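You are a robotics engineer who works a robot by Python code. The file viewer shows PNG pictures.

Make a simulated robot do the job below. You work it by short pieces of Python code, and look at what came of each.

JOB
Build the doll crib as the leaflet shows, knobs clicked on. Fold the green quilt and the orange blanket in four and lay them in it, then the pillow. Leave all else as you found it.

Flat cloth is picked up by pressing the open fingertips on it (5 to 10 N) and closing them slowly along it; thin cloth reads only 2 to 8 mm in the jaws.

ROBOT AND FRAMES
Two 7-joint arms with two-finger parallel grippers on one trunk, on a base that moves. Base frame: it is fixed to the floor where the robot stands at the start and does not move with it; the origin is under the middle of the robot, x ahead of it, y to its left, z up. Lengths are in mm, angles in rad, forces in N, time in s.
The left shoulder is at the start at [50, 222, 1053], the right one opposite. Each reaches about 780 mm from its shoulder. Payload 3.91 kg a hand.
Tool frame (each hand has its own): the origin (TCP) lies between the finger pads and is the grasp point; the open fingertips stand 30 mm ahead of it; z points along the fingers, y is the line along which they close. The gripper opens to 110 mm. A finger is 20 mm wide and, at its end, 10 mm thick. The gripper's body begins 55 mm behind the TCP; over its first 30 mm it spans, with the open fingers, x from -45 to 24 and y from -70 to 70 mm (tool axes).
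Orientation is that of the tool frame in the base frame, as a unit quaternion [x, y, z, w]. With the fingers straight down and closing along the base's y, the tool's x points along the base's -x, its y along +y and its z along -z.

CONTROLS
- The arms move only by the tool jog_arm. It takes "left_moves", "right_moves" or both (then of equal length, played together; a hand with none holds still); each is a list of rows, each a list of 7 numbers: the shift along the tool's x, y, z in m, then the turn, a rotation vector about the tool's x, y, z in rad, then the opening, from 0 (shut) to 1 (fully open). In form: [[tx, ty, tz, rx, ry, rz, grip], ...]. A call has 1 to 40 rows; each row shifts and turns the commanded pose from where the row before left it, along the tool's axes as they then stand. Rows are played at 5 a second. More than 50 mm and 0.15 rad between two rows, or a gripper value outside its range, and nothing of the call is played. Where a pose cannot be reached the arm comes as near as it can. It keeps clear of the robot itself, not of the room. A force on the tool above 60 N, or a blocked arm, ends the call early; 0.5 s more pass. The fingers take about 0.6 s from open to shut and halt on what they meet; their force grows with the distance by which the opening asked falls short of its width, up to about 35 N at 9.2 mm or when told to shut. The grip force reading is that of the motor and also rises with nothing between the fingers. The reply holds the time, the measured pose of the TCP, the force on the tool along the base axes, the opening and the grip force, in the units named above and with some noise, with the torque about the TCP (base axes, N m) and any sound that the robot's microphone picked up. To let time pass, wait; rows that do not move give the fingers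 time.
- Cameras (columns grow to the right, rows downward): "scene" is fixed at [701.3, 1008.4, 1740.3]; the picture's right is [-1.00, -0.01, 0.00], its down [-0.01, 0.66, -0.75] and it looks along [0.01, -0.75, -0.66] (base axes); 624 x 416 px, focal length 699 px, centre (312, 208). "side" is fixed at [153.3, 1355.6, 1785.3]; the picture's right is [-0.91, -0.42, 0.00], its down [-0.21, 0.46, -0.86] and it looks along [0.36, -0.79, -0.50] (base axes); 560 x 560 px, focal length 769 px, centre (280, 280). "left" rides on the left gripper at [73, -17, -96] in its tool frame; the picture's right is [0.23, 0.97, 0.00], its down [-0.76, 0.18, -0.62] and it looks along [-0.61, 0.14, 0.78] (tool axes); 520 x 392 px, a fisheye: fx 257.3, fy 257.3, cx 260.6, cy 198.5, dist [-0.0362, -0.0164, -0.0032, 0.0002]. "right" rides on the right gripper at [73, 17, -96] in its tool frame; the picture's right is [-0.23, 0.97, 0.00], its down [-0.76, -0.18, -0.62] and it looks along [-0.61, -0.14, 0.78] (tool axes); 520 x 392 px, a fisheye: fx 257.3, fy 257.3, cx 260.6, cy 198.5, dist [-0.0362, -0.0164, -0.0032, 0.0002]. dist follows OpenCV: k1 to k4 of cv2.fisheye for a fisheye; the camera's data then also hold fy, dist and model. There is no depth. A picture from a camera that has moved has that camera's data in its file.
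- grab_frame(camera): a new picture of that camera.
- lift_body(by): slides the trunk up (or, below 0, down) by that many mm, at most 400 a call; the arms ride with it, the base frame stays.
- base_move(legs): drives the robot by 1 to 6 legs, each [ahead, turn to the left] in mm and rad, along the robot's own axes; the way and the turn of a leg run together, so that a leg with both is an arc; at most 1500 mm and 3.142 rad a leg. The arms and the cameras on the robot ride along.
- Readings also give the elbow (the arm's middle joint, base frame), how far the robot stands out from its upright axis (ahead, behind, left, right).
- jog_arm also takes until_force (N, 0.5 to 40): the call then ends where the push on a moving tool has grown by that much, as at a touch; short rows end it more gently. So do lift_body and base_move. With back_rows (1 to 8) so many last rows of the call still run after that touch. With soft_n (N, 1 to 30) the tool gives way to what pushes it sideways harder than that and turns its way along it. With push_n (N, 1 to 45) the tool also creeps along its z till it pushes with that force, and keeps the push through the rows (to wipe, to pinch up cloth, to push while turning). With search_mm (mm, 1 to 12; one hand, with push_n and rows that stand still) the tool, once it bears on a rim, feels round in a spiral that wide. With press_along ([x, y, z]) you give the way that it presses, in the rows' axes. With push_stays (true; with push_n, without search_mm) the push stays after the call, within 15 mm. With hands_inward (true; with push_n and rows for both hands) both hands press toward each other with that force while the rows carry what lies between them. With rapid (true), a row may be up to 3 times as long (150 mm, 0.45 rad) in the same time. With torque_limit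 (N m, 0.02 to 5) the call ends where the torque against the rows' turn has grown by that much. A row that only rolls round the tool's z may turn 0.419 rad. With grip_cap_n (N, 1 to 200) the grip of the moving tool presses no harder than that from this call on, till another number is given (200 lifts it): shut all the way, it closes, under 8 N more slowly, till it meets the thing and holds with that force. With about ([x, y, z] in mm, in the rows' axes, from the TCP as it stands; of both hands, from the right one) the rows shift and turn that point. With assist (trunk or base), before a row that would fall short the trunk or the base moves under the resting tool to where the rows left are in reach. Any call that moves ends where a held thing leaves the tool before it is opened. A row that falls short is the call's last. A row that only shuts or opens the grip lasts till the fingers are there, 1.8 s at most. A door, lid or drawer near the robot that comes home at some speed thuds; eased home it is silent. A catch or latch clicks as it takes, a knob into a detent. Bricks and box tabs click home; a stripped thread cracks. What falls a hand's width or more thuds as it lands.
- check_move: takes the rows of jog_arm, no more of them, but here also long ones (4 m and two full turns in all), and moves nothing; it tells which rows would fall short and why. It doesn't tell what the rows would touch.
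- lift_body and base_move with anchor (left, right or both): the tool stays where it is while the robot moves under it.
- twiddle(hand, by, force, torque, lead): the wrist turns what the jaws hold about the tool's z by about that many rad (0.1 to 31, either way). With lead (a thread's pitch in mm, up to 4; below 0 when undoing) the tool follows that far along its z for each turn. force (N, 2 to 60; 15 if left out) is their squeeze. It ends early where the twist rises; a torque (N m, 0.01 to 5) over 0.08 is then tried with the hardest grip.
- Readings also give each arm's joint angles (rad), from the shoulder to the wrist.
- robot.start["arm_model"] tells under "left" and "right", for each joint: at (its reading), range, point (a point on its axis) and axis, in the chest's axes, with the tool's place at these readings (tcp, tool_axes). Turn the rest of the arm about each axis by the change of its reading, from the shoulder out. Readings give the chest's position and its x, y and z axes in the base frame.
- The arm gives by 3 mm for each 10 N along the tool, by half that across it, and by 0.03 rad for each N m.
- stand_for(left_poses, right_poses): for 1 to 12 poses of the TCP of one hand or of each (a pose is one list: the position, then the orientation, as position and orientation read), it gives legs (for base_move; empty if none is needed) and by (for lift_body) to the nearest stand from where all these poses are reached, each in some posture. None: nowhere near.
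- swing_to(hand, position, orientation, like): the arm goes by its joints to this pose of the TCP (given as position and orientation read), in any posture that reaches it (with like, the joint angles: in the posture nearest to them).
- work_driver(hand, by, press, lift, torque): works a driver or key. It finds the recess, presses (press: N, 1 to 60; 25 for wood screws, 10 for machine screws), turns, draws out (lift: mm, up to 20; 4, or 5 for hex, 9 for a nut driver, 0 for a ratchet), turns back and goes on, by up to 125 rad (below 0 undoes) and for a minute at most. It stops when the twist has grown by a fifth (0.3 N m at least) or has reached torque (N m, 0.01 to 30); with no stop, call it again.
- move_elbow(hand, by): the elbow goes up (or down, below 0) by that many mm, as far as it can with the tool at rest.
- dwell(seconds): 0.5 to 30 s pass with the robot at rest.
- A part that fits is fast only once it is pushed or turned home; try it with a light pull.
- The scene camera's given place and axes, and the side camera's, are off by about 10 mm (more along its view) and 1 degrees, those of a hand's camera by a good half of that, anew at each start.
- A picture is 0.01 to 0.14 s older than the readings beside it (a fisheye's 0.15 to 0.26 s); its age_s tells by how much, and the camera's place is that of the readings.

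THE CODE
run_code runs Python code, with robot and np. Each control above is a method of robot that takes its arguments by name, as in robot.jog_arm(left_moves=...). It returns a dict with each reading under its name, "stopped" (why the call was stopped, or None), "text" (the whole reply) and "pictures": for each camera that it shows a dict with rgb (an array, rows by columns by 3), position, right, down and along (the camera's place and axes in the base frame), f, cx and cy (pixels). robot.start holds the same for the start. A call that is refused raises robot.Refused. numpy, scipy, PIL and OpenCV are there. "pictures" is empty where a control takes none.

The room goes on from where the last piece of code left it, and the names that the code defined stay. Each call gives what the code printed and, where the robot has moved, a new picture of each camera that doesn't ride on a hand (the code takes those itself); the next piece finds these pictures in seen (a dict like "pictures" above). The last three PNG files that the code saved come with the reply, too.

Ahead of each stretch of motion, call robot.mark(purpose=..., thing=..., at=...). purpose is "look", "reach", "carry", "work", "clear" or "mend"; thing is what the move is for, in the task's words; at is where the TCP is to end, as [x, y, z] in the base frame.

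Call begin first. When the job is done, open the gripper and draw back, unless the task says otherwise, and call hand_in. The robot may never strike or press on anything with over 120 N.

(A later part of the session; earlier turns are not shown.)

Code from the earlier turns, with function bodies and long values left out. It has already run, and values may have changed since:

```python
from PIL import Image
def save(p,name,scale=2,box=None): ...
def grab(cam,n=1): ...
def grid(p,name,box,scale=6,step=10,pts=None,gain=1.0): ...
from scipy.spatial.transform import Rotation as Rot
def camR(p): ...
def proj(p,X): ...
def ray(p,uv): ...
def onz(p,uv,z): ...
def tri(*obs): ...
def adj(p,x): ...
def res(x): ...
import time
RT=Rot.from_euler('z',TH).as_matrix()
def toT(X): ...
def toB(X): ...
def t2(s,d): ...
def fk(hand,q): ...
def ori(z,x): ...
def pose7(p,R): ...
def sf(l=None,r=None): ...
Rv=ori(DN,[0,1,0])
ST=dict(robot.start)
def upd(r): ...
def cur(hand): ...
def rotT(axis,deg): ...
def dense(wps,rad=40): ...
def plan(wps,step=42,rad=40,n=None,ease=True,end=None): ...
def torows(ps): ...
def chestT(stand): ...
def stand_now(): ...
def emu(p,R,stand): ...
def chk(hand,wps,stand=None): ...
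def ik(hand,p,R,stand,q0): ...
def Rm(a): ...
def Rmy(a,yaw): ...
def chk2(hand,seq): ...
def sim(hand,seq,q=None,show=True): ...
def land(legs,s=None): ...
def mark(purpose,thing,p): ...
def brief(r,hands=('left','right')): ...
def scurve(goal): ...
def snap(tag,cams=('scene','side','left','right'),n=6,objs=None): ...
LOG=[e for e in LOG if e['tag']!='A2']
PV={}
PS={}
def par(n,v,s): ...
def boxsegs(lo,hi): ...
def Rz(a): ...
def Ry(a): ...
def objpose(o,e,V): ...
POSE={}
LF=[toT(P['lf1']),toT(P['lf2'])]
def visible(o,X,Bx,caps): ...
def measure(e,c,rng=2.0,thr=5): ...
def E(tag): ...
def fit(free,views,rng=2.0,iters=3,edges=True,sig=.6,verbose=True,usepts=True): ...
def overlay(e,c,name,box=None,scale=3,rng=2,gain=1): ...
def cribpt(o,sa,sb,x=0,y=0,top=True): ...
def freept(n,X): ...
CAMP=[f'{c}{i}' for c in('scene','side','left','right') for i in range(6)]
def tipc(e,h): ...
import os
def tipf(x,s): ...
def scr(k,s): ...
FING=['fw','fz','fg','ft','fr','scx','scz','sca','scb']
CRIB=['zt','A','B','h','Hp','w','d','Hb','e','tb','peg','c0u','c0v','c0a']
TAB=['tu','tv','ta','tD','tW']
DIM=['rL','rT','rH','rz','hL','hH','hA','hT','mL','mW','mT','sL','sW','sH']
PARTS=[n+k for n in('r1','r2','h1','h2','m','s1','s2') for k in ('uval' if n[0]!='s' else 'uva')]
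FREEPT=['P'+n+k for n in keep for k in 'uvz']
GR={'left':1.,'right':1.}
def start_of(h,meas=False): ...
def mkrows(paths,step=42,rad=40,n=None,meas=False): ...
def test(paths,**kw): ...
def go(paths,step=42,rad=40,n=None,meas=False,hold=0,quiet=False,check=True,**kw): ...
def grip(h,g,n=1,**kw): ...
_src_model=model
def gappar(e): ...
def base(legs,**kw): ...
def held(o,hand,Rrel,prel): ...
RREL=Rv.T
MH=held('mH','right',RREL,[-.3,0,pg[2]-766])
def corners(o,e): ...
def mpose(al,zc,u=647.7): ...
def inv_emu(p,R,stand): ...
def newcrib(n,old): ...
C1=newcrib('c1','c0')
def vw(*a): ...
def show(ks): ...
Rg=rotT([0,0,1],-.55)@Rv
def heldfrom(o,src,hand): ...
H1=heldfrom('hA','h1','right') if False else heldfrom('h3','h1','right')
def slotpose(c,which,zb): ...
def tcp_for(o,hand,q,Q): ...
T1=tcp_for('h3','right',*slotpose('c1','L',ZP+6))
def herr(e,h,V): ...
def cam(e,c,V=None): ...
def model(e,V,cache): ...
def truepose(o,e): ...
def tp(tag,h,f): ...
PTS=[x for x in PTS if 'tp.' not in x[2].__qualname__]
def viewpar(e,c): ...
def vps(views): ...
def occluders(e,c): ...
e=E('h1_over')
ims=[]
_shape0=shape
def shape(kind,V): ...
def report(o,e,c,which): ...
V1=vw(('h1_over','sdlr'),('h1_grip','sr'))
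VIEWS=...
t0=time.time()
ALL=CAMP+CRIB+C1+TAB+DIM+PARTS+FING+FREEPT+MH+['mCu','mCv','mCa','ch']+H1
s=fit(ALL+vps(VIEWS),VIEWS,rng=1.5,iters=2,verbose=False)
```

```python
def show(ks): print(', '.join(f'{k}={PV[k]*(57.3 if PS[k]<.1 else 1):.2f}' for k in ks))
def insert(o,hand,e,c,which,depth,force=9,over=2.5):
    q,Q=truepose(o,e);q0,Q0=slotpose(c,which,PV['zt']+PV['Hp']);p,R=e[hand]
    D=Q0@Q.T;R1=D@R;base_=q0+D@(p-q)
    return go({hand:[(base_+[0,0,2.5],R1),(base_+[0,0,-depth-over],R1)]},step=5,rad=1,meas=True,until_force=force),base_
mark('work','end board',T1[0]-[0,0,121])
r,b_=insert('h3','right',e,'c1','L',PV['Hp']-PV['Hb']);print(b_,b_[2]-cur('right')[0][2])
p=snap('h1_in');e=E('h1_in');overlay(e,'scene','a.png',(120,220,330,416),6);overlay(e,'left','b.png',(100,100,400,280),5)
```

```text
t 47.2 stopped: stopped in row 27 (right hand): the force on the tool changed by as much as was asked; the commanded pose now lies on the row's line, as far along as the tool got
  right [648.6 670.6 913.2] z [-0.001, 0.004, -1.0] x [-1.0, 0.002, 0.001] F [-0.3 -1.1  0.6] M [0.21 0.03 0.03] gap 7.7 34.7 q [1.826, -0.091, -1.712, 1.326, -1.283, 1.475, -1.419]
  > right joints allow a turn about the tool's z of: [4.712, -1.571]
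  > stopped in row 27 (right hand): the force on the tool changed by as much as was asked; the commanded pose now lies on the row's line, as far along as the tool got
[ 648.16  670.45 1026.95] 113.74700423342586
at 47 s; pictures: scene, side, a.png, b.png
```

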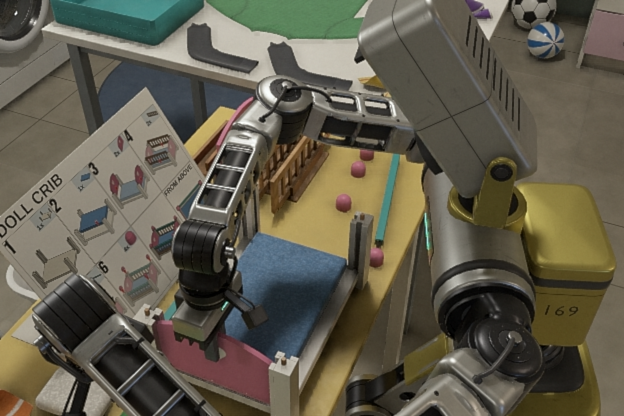

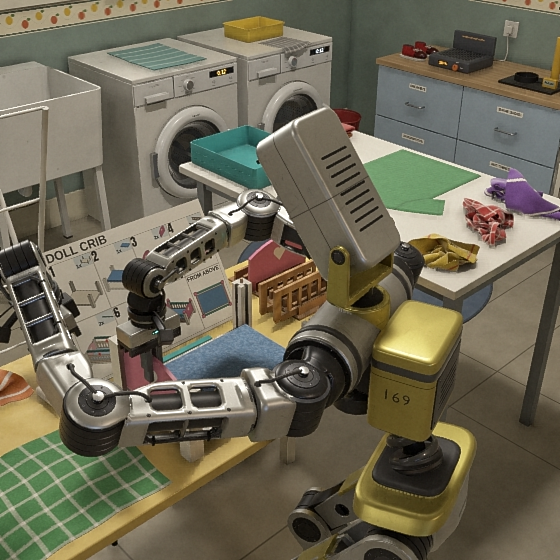

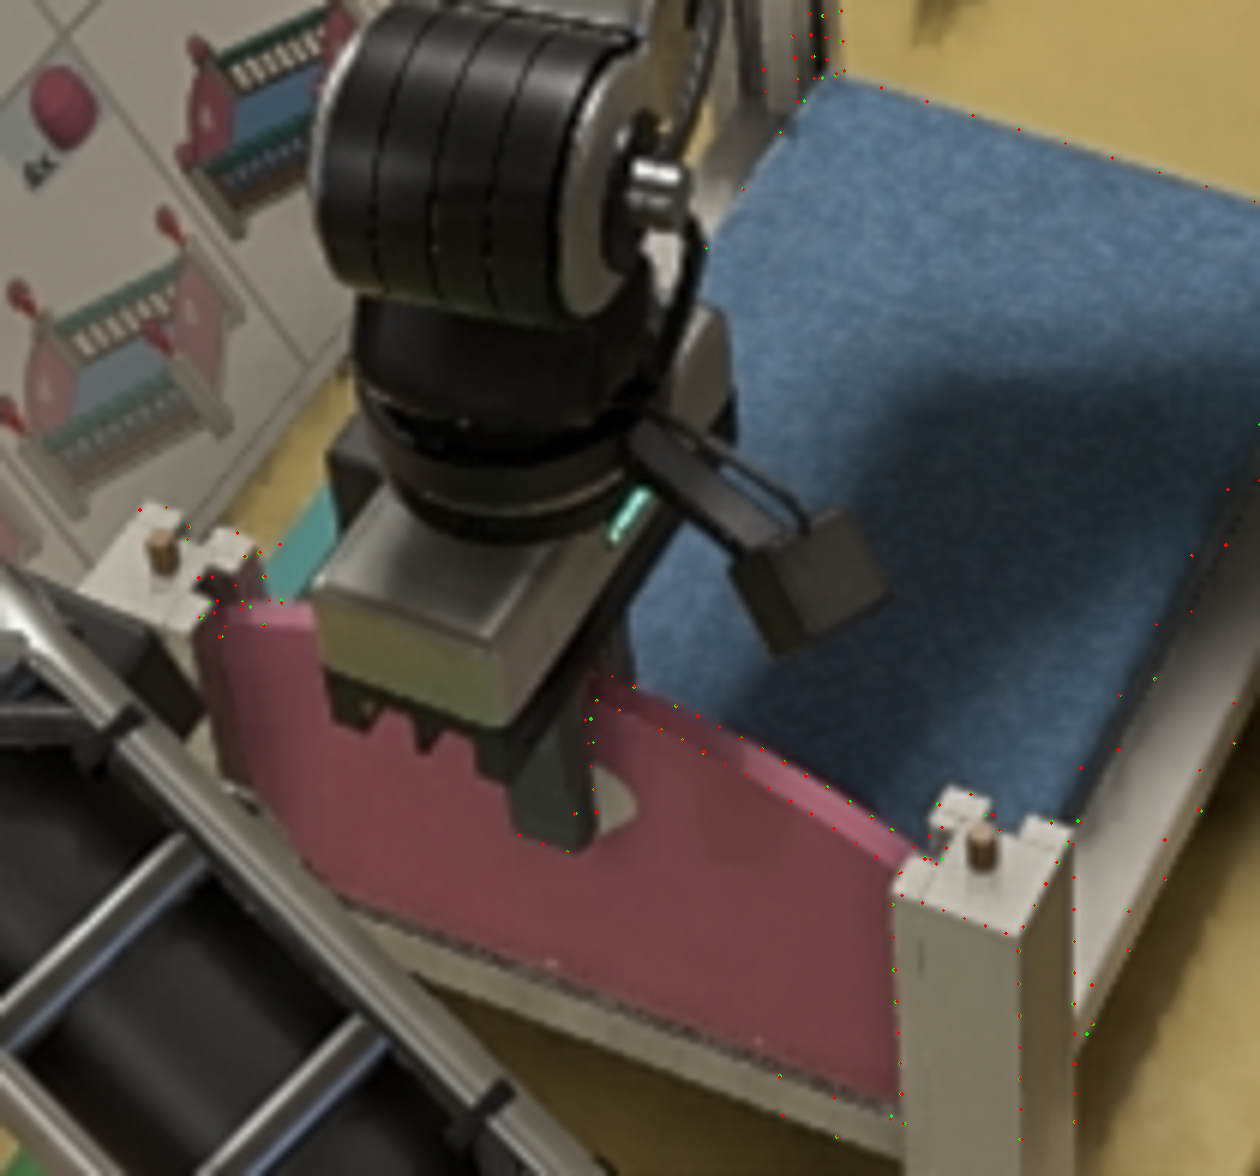

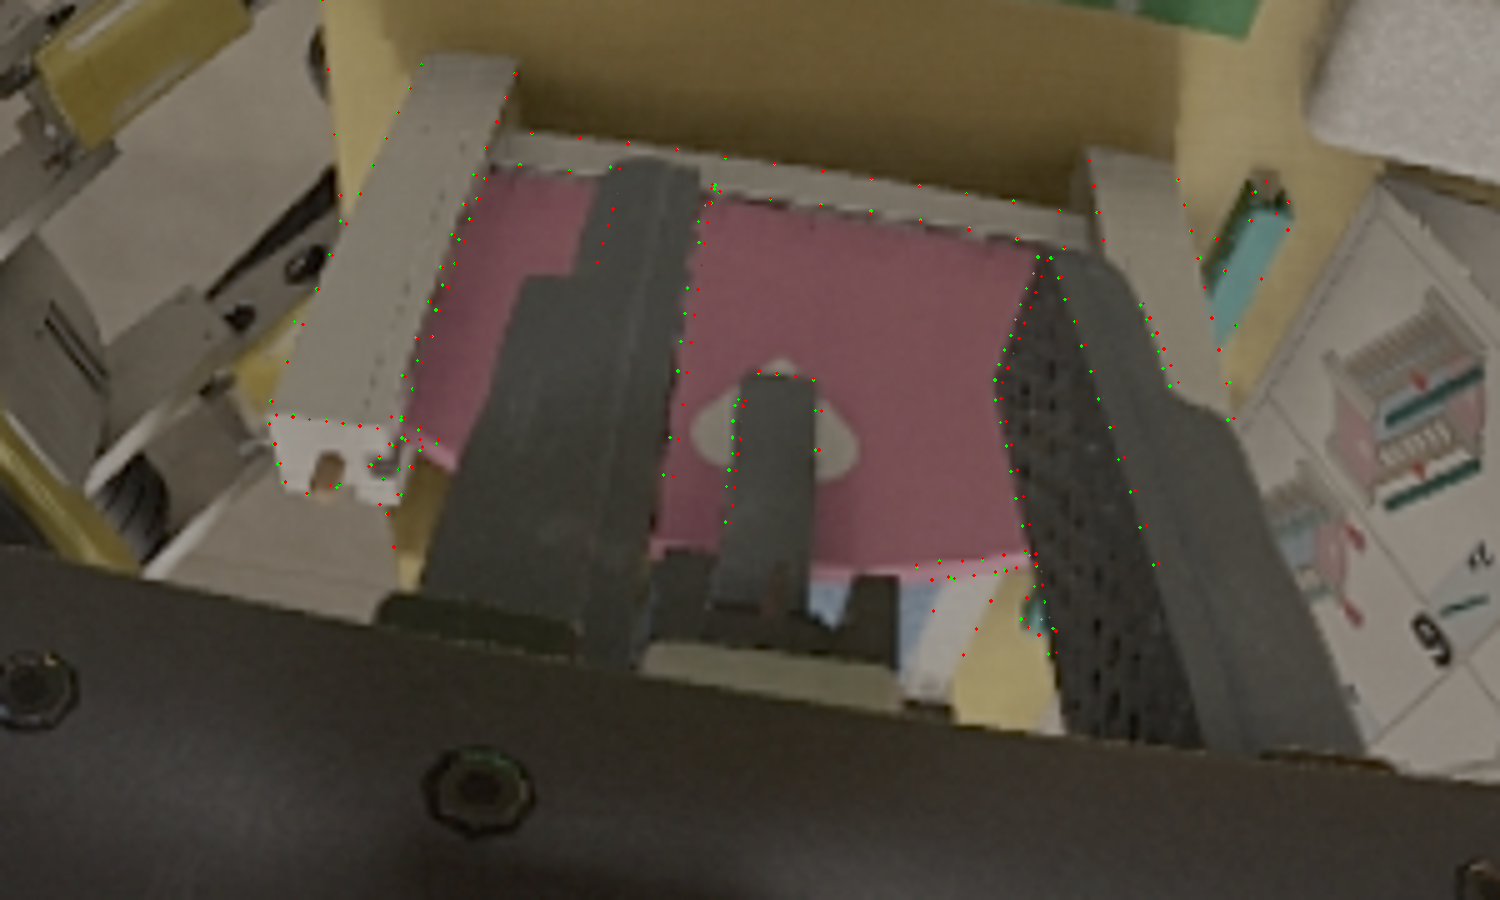

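```python
mark('clear','end board',(648.6,670.6,990))
pc,Rc=cur('right')
r=go({'right':[(pc,Rc,.26)]},n=1,meas=True,quiet=True)
mark('reach','end board',(902.8,102.4,875))
r=go({'right':[(pc+[0,0,85],Rc),((880,140,985),Rg),((902.3,102.4,950),Rg),((902.8,102.4,875),Rg)]},rad=22)
# the first board now stands in the crib
def placed(o,c,which):
    for k,sg in(('x',1),('y',1),('z',3),('l',.01),('r',.01)): par(o+k,0,sg)
    def f(e,V):
        cc=[k for k in e['objs'] if k[0]=='c'][0];a=V[cc+'a'];o_=np.array([V[cc+'u'],V[cc+'v'],V['zt']+V['Hb']])
        d,t={'L':([0,160,0],np.pi/2),'R':([0,-160,0],np.pi/2),'F':([110,0,0],0),'N':([-110,0,0],0)}[which]
        Q=Rz(a+t);return o_+Rz(a)@d+Q@[V[o+'x'],V[o+'y'],V[o+'z']],Q@Rot.from_rotvec([V[o+'r'],V[o+'l'],0]).as_matrix()
    POSE[o]=f;return [o+k for k in 'xyzlr']
HL=placed('h5','c1','L')
OBJS=['table','c1','r1','r2','h2','s1','s2','mC','h5']
p=snap('h2_pre');e=E('h2_pre');overlay(e,'right','a.png',None,2.5);overlay(e,'left','b.png',(100,100,400,280),5)
s=fit(HL,vw(('h2_pre','sdl')),rng=2,iters=2,usepts=False)
```

```text
t 52.5 stopped: None
  right [902.4 102.3 877.2] z [-0.001, -0.004, -1.0] x [0.005, 1.0, -0.004] F [-0.3 -0.8 -0.3] M [ 0.09 -0.07  0.12] gap 28.8 0.0 q [1.847, 1.197, -1.925, 1.206, -1.447, 1.517, -1.243]
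  > right joints allow a turn about the tool's z of: [4.189, -1.745]
cost 134.5 n 1212
h5x=0.32(0.66), h5y=-0.53(0.60), h5z=0.01(0.38), h5l=-0.35(0.30), h5r=-0.16(0.48)
at 52 s; pictures: scene, side, a.png, b.png
```

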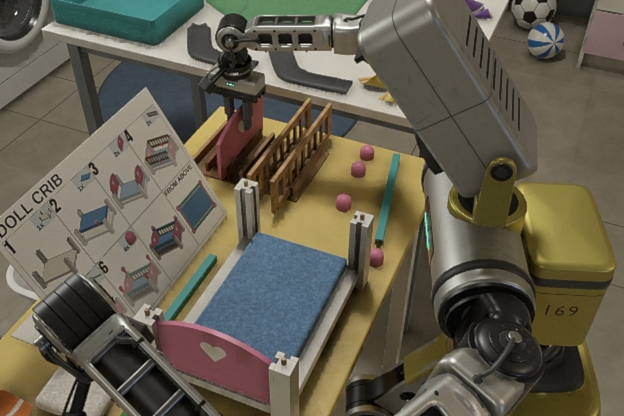

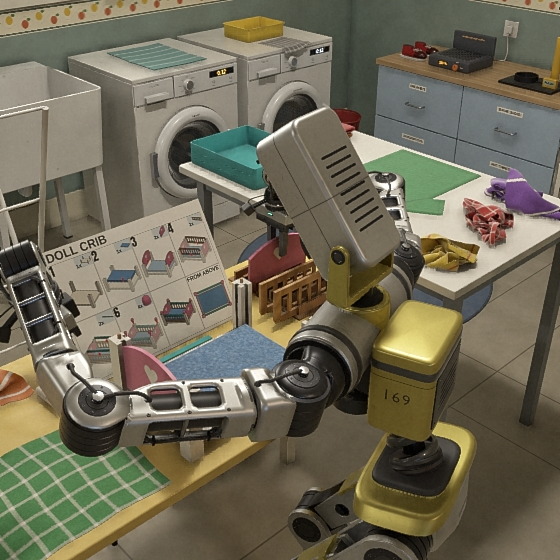

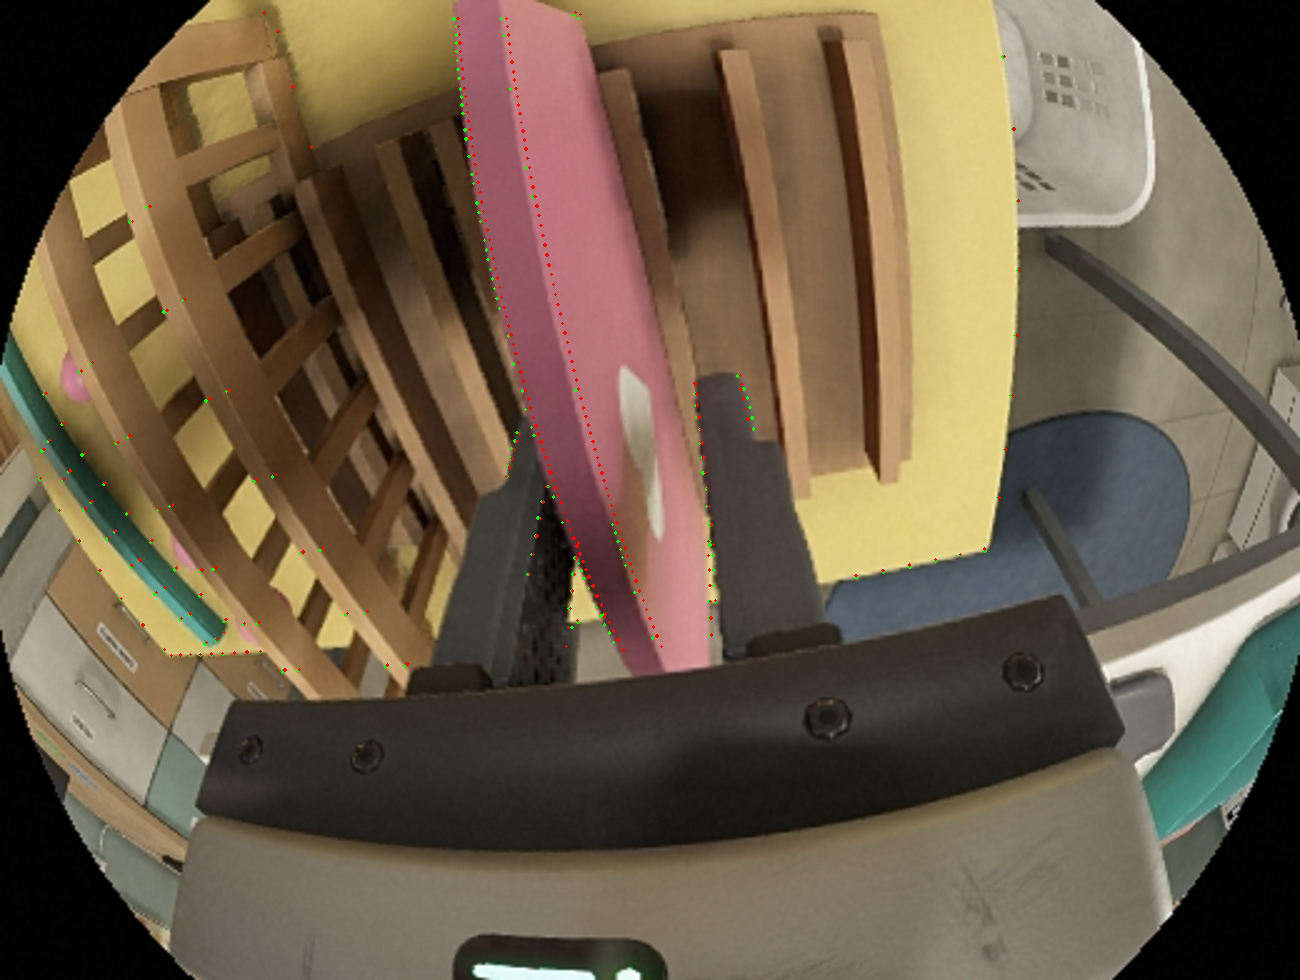

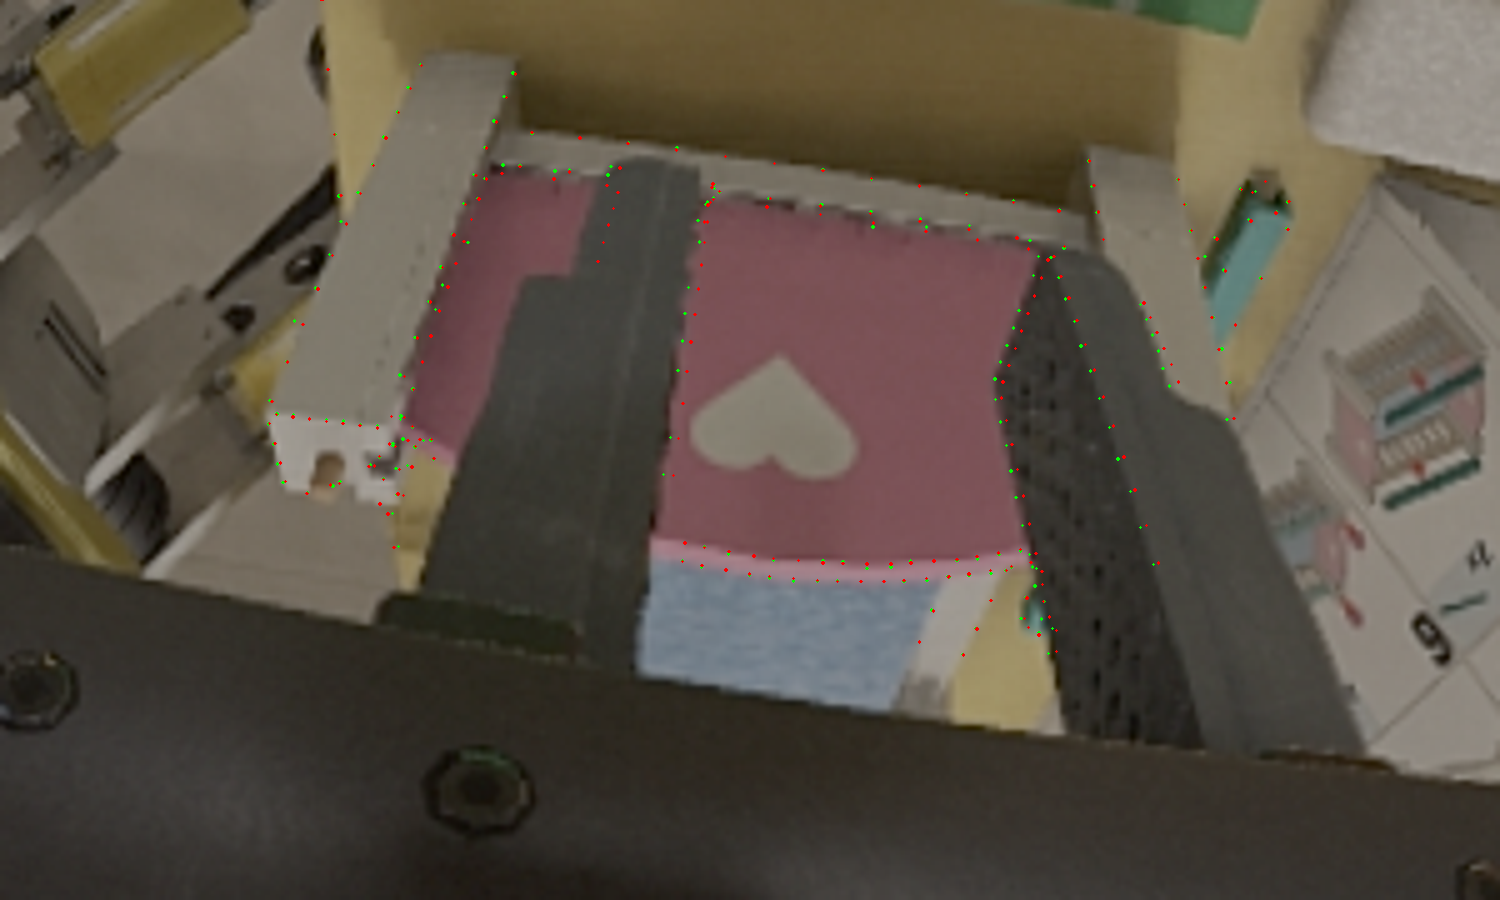

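```python
def heldfrom(o,src,hand):
    p,R=cur(hand);q,Q=objpose(src,None,PV);prel=R.T@(q-p);prel[1]=0
    Rr=R.T@Q;a=np.arctan2((Rr@RREL.T)[0,2],(Rr@RREL.T)[2,2])   # keep its roll in the plane of the pads
    ks=held(o,hand,Rot.from_rotvec([0,a,0]).as_matrix()@RREL,prel)
    for k,sg in zip(ks,(1.,.15,1.5,.002,.003,.002)): PS[k]=sg
    print(prel,np.degrees(a));return ks
r=grip('right',0,1)
H2=heldfrom('h4','h2','right')
OBJS=['table','c1','r1','r2','s1','s2','mC','h5','h4']
p=snap('h2_grip',('scene','right'))
T2=tcp_for('h4','right',*slotpose('c1','R',PV['zt']+PV['Hp']+6));pc,Rc=cur('right')
mark('carry','end board',T2[0]-[0,0,121])
r=go({'right':[(pc+[0,0,120],Rc),((760,200,1050),rotT([0,0,1],50)@Rv),((650,320,1058),T2[1]),(T2[0]+[0,0,18],T2[1]),T2]},rad=25,meas=True)
p=snap('h2_over',n=8);e=E('h2_over')
V1=vw(('h2_over','sdlr'),('h2_grip','sr'));C2=newcrib('c2','c1');e['objs']=[o if o!='c1' else 'c2' for o in e['objs']]
s=fit(H2+vps(V1)+C2,V1,rng=2.5,iters=1,usepts=False,verbose=False)
s=fit(H2+vps(V1)+C2,V1,rng=1.5,iters=2,usepts=False)
report('h4',e,'c2','R')
overlay(e,'scene','a.png',(200,100,420,330),6);overlay(e,'right','b.png',None,2.5)
```

```text
t 53.0 stopped: None
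  right [902.7 102.4 877.4] z [-0.001, -0.004, -1.0] x [0.005, 1.0, -0.004] F [-0.1 -1.  -0.1] M [ 0.1  -0.12  0.08] gap 7.4 34.8 q [1.847, 1.197, -1.925, 1.206, -1.447, 1.517, -1.241]
  > right joints allow a turn about the tool's z of: [4.189, -1.745]
[  0.52   0.   111.92] 0.24343872387854615
t 57.1 stopped: None
  right [ 648.5  352.1 1037.6] z [0.0, 0.0, -1.0] x [-1.0, 0.004, 0.0] F [-0.6 -1.4  0.5] M [ 0.2  -0.07  0.18] gap 7.4 34.7 q [2.241, 0.977, -1.648, 2.175, -0.986, 1.747, -1.566]
  > right joints allow a turn about the tool's z of: [4.887, -1.571]
cost 207.7 n 2608
h4x=-0.75(0.30), h4y=-5.82(4.64), h4z=0.44(0.26), h4rx=-0.06(0.09), h4ry=-0.07(0.14), h4rz=0.05(0.05), h2_overgl=-1.61(0.17), h2_overgr=0.98(0.17), h2_overleft0=0.47(0.31), h2_overleft1=-0.40(0.34), h2_overleft2=-0.14(0.26), h2_overleft3=-0.02(0.06), h2_overleft4=0.03(0.05), h2_overleft5=0.04(0.06), h2_overright0=-0.09(0.20), h2_overright1=0.30(0.18), h2_overright2=0.44(0.18), h2_overright3=0.01(0.03), h2_overright4=0.15(0.04), h2_overright5=0.05(0.02), h2_gripgl=-0.00(1.50), h2_gripgr=0.42(0.15), h2_gripright0=0.91(0.18), h2_gripright1=0.23(0.33), h2_gripright2=-0.24(0.15), h2_gripright3=0.03(0.06), h2_gripright4=-0.06(0.04), h2_gripright5=0.04(0.06), c2u=647.65(0.08), c2v=511.27(0.10), c2a=-0.01(0.02)
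ends (across, along, up): [[0.78, -0.89, 5.52], [1.54, -0.89, 6.62]] tilt deg [ 0.32 -0.07 -0.22]
at 57 s; pictures: scene, side, a.png, b.png
```

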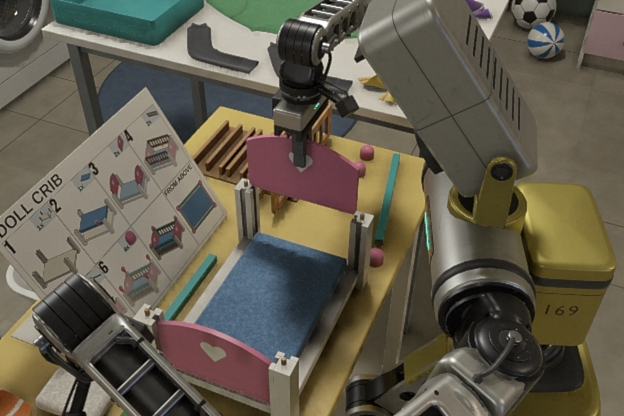

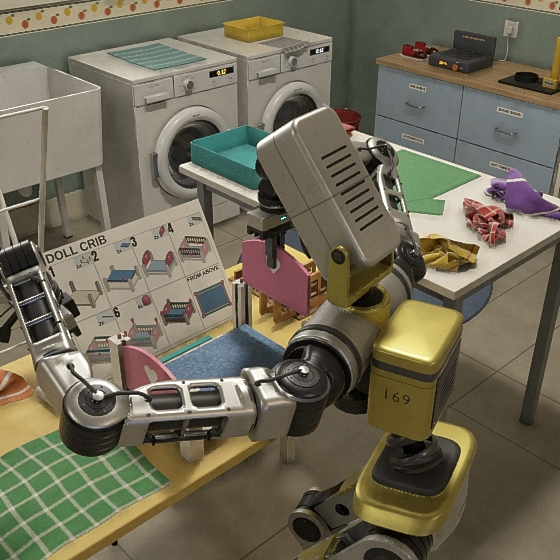

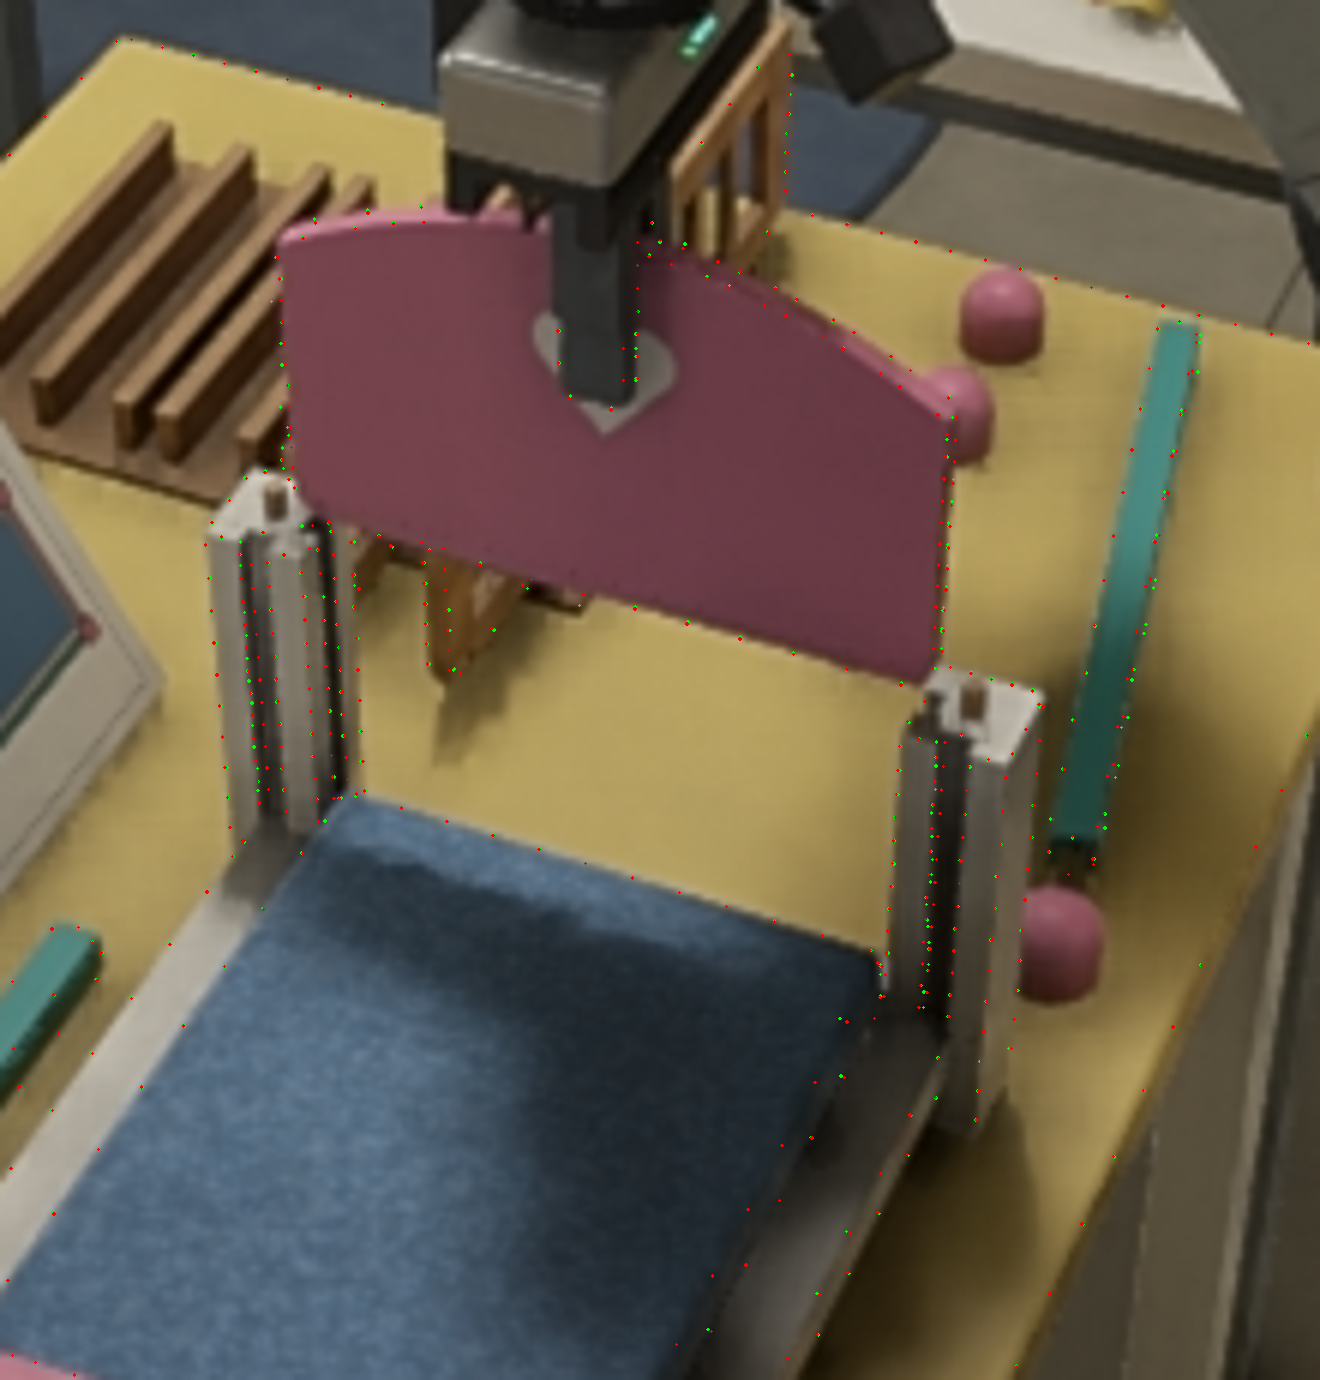

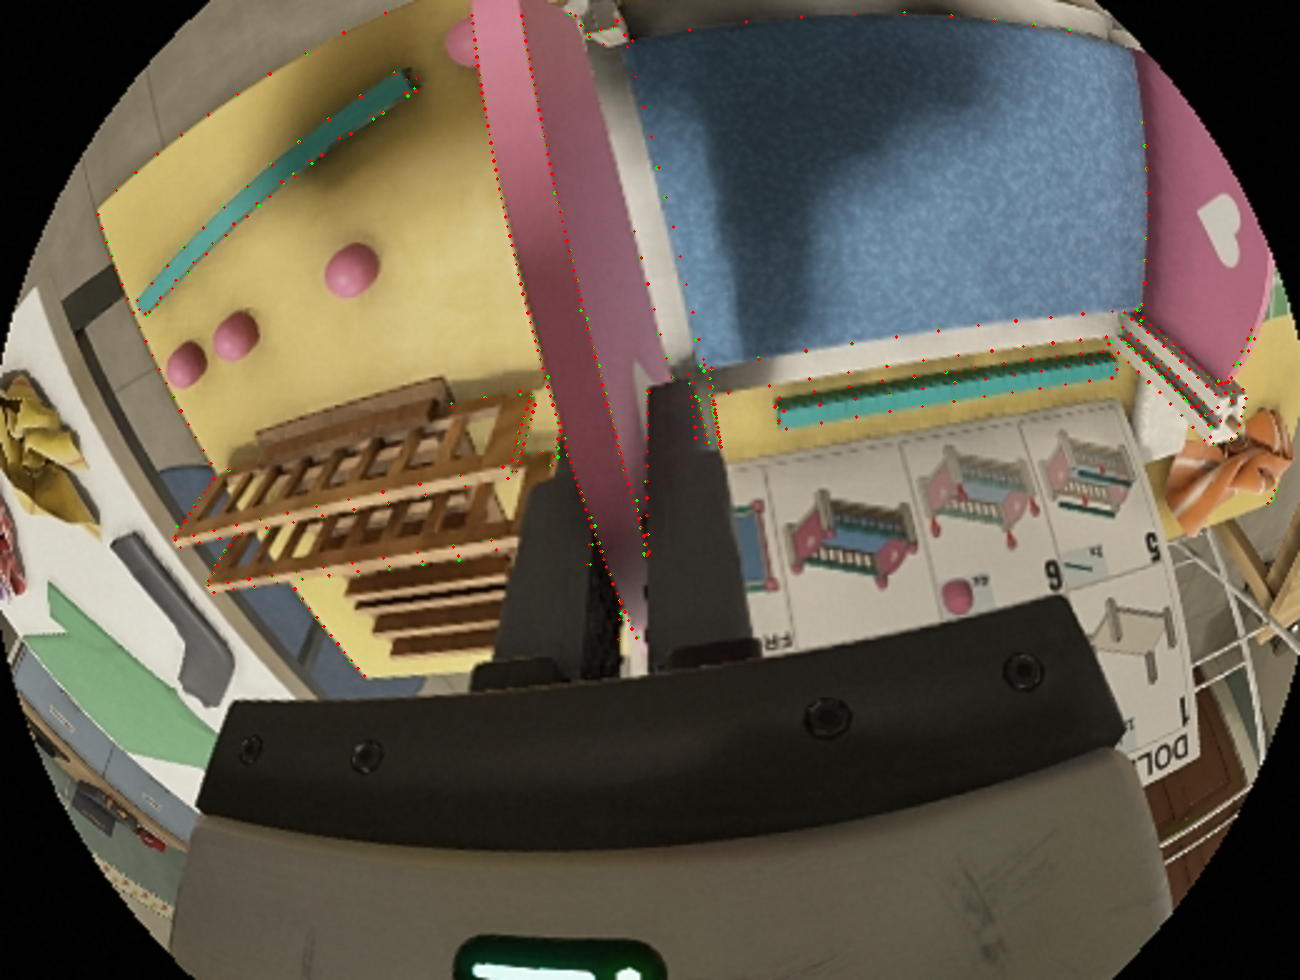

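```python
mark('work','end board',T2[0]-[0,0,121])
r,b_=insert('h4','right',e,'c2','R',PV['Hp']-PV['Hb']);dep=b_[2]-cur('right')[0][2];print(dep)
assert dep>112
pc,Rc=cur('right');mark('clear','end board',pc+[0,0,80])
r=go({'right':[(pc,Rc,.26)]},n=1,meas=True,quiet=True)
mark('reach','side rail',(753.7,104,845))
r=go({'right':[(pc+[0,0,75],Rc),((740,130,975),Rg),((753.7,104,920),Rg),((753.7,104,843),Rg)]},rad=22)
HR=placed('h6','c2','R')
OBJS=['table','c2','r1','r2','s1','s2','mC','h5','h6']
p=snap('r1_pre');e=E('r1_pre');overlay(e,'right','a.png',None,2.5);overlay(e,'scene','b.png',(200,100,420,330),6)
s=fit(HR,vw(('r1_pre','sd')),rng=2,iters=2,usepts=False)
```

```text
t 62.8 stopped: None
  right [648.3 351.3 916.5] z [0.003, -0.006, -1.0] x [-1.0, 0.004, -0.003] F [ 0.9 -2.   7.2] M [0.06 0.38 0.17] gap 7.4 35.0 q [2.002, 1.035, -1.813, 2.365, -1.328, 1.515, -1.508]
  > right joints allow a turn about the tool's z of: [4.538, -1.396]
115.03322680777353
t 68.1 stopped: None
  right [755.5 104.2 840.6] z [0.002, 0.003, -1.0] x [0.002, 1.0, 0.003] F [-0.8 -0.9  0.2] M [ 0.07 -0.03  0.17] gap 28.6 0.0 q [2.011, 1.689, -2.046, 1.932, -1.63, 1.548, -0.977]
  > right joints allow a turn about the tool's z of: [3.84, -1.92]
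cost 80.0 n 845
h6x=0.01(0.88), h6y=-0.37(0.76), h6z=1.23(0.96), h6l=0.04(0.45), h6r=-0.12(0.53)
at 68 s; pictures: scene, side, a.png, b.png
```

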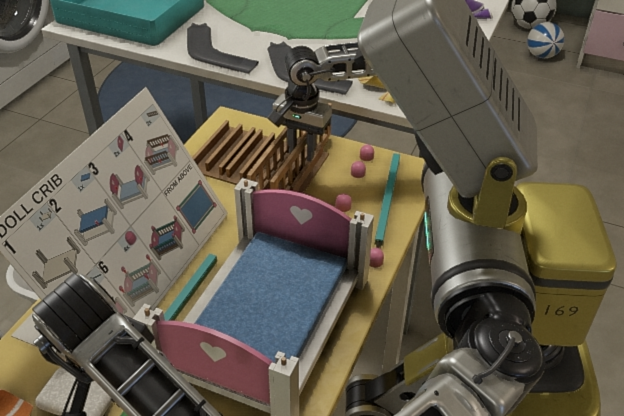

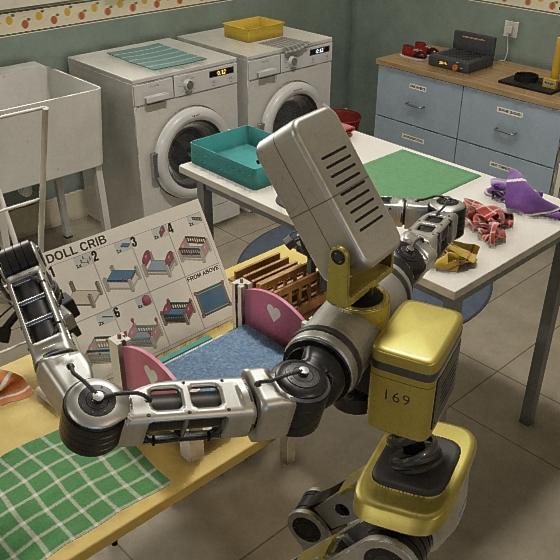

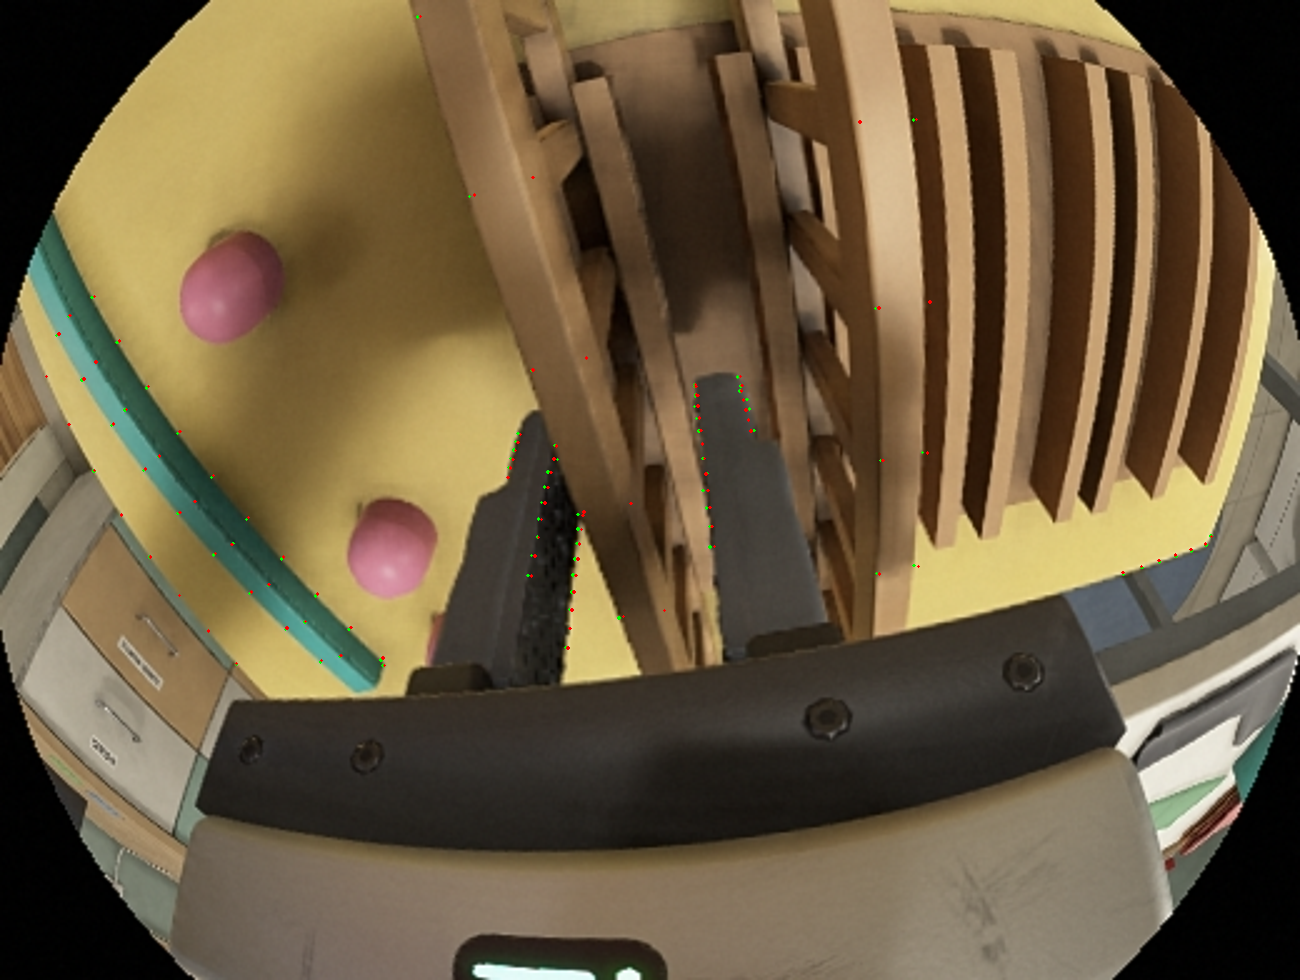

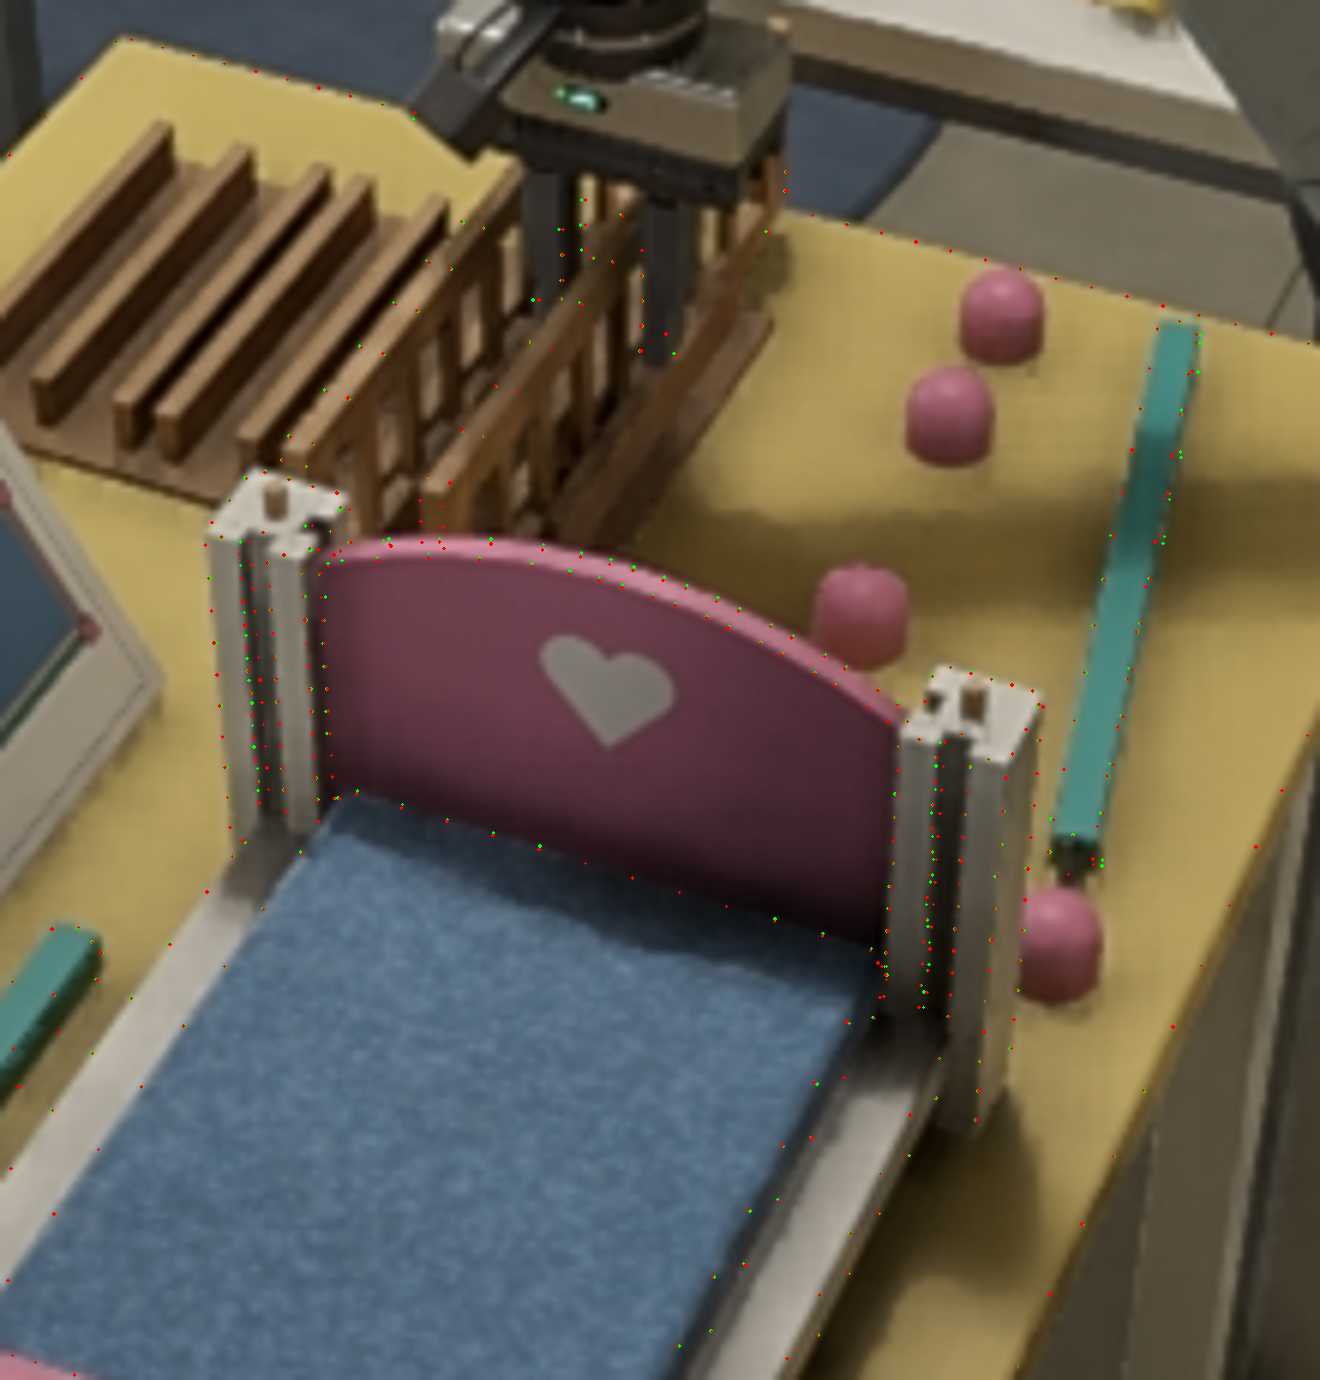

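```python
print(ST['clock'], cur('right')[0], ST['right_finger_gap'], GR, [e['tag'] for e in LOG])
g=grab('right',1);print(toT(g['position']),toT(E('r1_pre')['pics']['right']['position']))
e=E('r1_pre')
V1=vw(('r1_pre','sr'),('h2_over','r'),('h1_pre','r'),('start','sd'),('A','r'))
s=fit(['r1u','r1v','r1a','r1l','r2u','r2v','r2a','r2l']+viewpar(e,'right')+gappar(e),V1,rng=2,iters=2,usepts=False)
save(g,'a.png',2)
```

```text
68.1 [755.46 104.22 840.6 ] 28.6 {'left': 0.32, 'right': 0.26} ['start', 'A', 'm_pre', 'm_grip', 'm_up', 'm_over', 'm_down', 'm_done', 'h1_pre', 'h1_grip', 'h1_over', 'h1_in', 'h2_pre', 'h2_grip', 'h2_over', 'r1_pre']
[772.28 176.93 936.7 ] [772.28 176.93 936.7 ]
cost 331.0 n 3690
r1u=753.59(0.52), r1v=103.83(0.29), r1a=-0.53(0.06), r1l=0.14(0.35), r2u=804.08(0.53), r2v=103.52(0.26), r2a=-0.57(0.06), r2l=-0.23(0.35), r1_preright0=0.92(0.12), r1_preright1=0.24(0.40), r1_preright2=-0.32(0.21), r1_preright3=0.05(0.07), r1_preright4=-0.00(0.05), r1_preright5=0.01(0.06), r1_pregl=0.00(1.50), r1_pregr=1.14(0.18)
at 68 s; pictures: a.png
```

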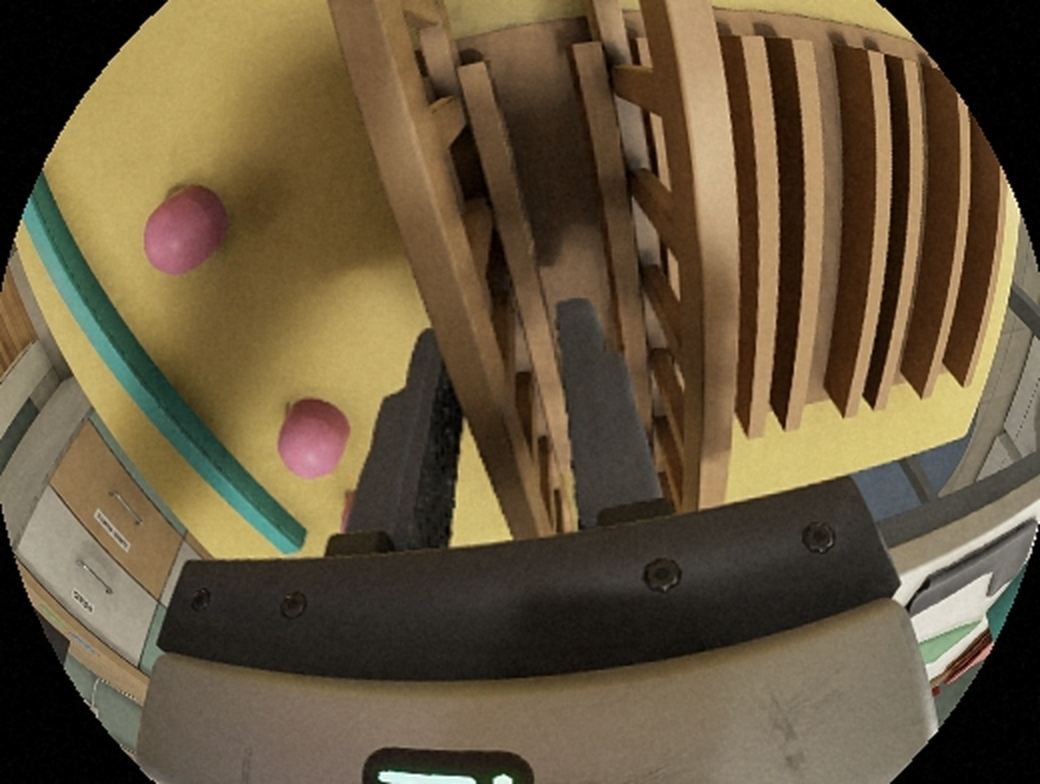

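```python
pc,Rc=cur('right')
r=go({'right':[(pc+[-2.7,-.4,0],Rg,.17)]},n=1,meas=True,quiet=True)
r=grip('right',0,1)
R1=heldfrom('r3','r1','right')
OBJS=['table','c2','r2','s1','s2','mC','h5','h6','r3']
p=snap('r1_grip',('scene','right'))
T3=tcp_for('r3','right',*slotpose('c2','N',PV['zt']+PV['Hp']+6));pc,Rc=cur('right');print(T3[0])
mark('carry','side rail',T3[0]-[0,0,121])
r=go({'right':[(pc+[0,0,110],Rc),((700,160,1025),Rv),((560,440,1032),Rv),(T3[0]+[0,0,22],T3[1]),T3]},rad=22,meas=True)
p=snap('r1_over',n=8);e=E('r1_over')
V1=vw(('r1_over','sdlr'),('r1_grip','sr'));C3=newcrib('c3','c2');e['objs']=[o if o!='c2' else 'c3' for o in e['objs']]
s=fit(R1+vps(V1)+C3,V1,rng=2.5,iters=1,usepts=False,verbose=False)
s=fit(R1+vps(V1)+C3,V1,rng=1.5,iters=2,usepts=False,verbose=False);show(R1+C3+viewpar(e,'right'))
report('r3',e,'c3','N')
overlay(e,'scene','a.png',(230,130,420,400),5);overlay(e,'right','b.png',None,2.5);overlay(e,'left','c.png',(120,140,260,260),8)
```

```text
t 69.4 stopped: None
  right [752.4 104.3 840.3] z [0.004, 0.002, -1.0] x [0.012, 1.0, 0.002] F [-0.5  0.2 -0.3] M [ 0.03 -0.11  0.15] gap 7.2 35.0 q [2.007, 1.7, -2.042, 1.944, -1.634, 1.552, -0.967]
  > right joints allow a turn about the tool's z of: [3.84, -1.92]
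[-0.6   0.   74.83] -0.1279727840653119
[ 537.65  511.73 1000.44]
Traceback (most recent call last):
  File "code44", line 10, in <module>
    r=go({'right':[(pc+[0,0,110],Rc),((700,160,1025),Rv),((560,440,1032),Rv),(T3[0]+[0,0,22],T3[1]),T3]},rad=22,meas=True)
  File "code19", line 21, in go
    if 'every row is in reach' not in t: raise RuntimeError(t)
                                         ^^^^^^^^^^^^^^^^^^^^^
RuntimeError: right hand would fall short: row 15, 16 (row 15: joint 2 at its end (1 is at the shoulder); short by 38.0 mm and 0.0 rad; another posture of the arm reaches the last pose; with assist the robot looks for a place from which the rows are in reach)
at 69 s; pictures: scene, side
```

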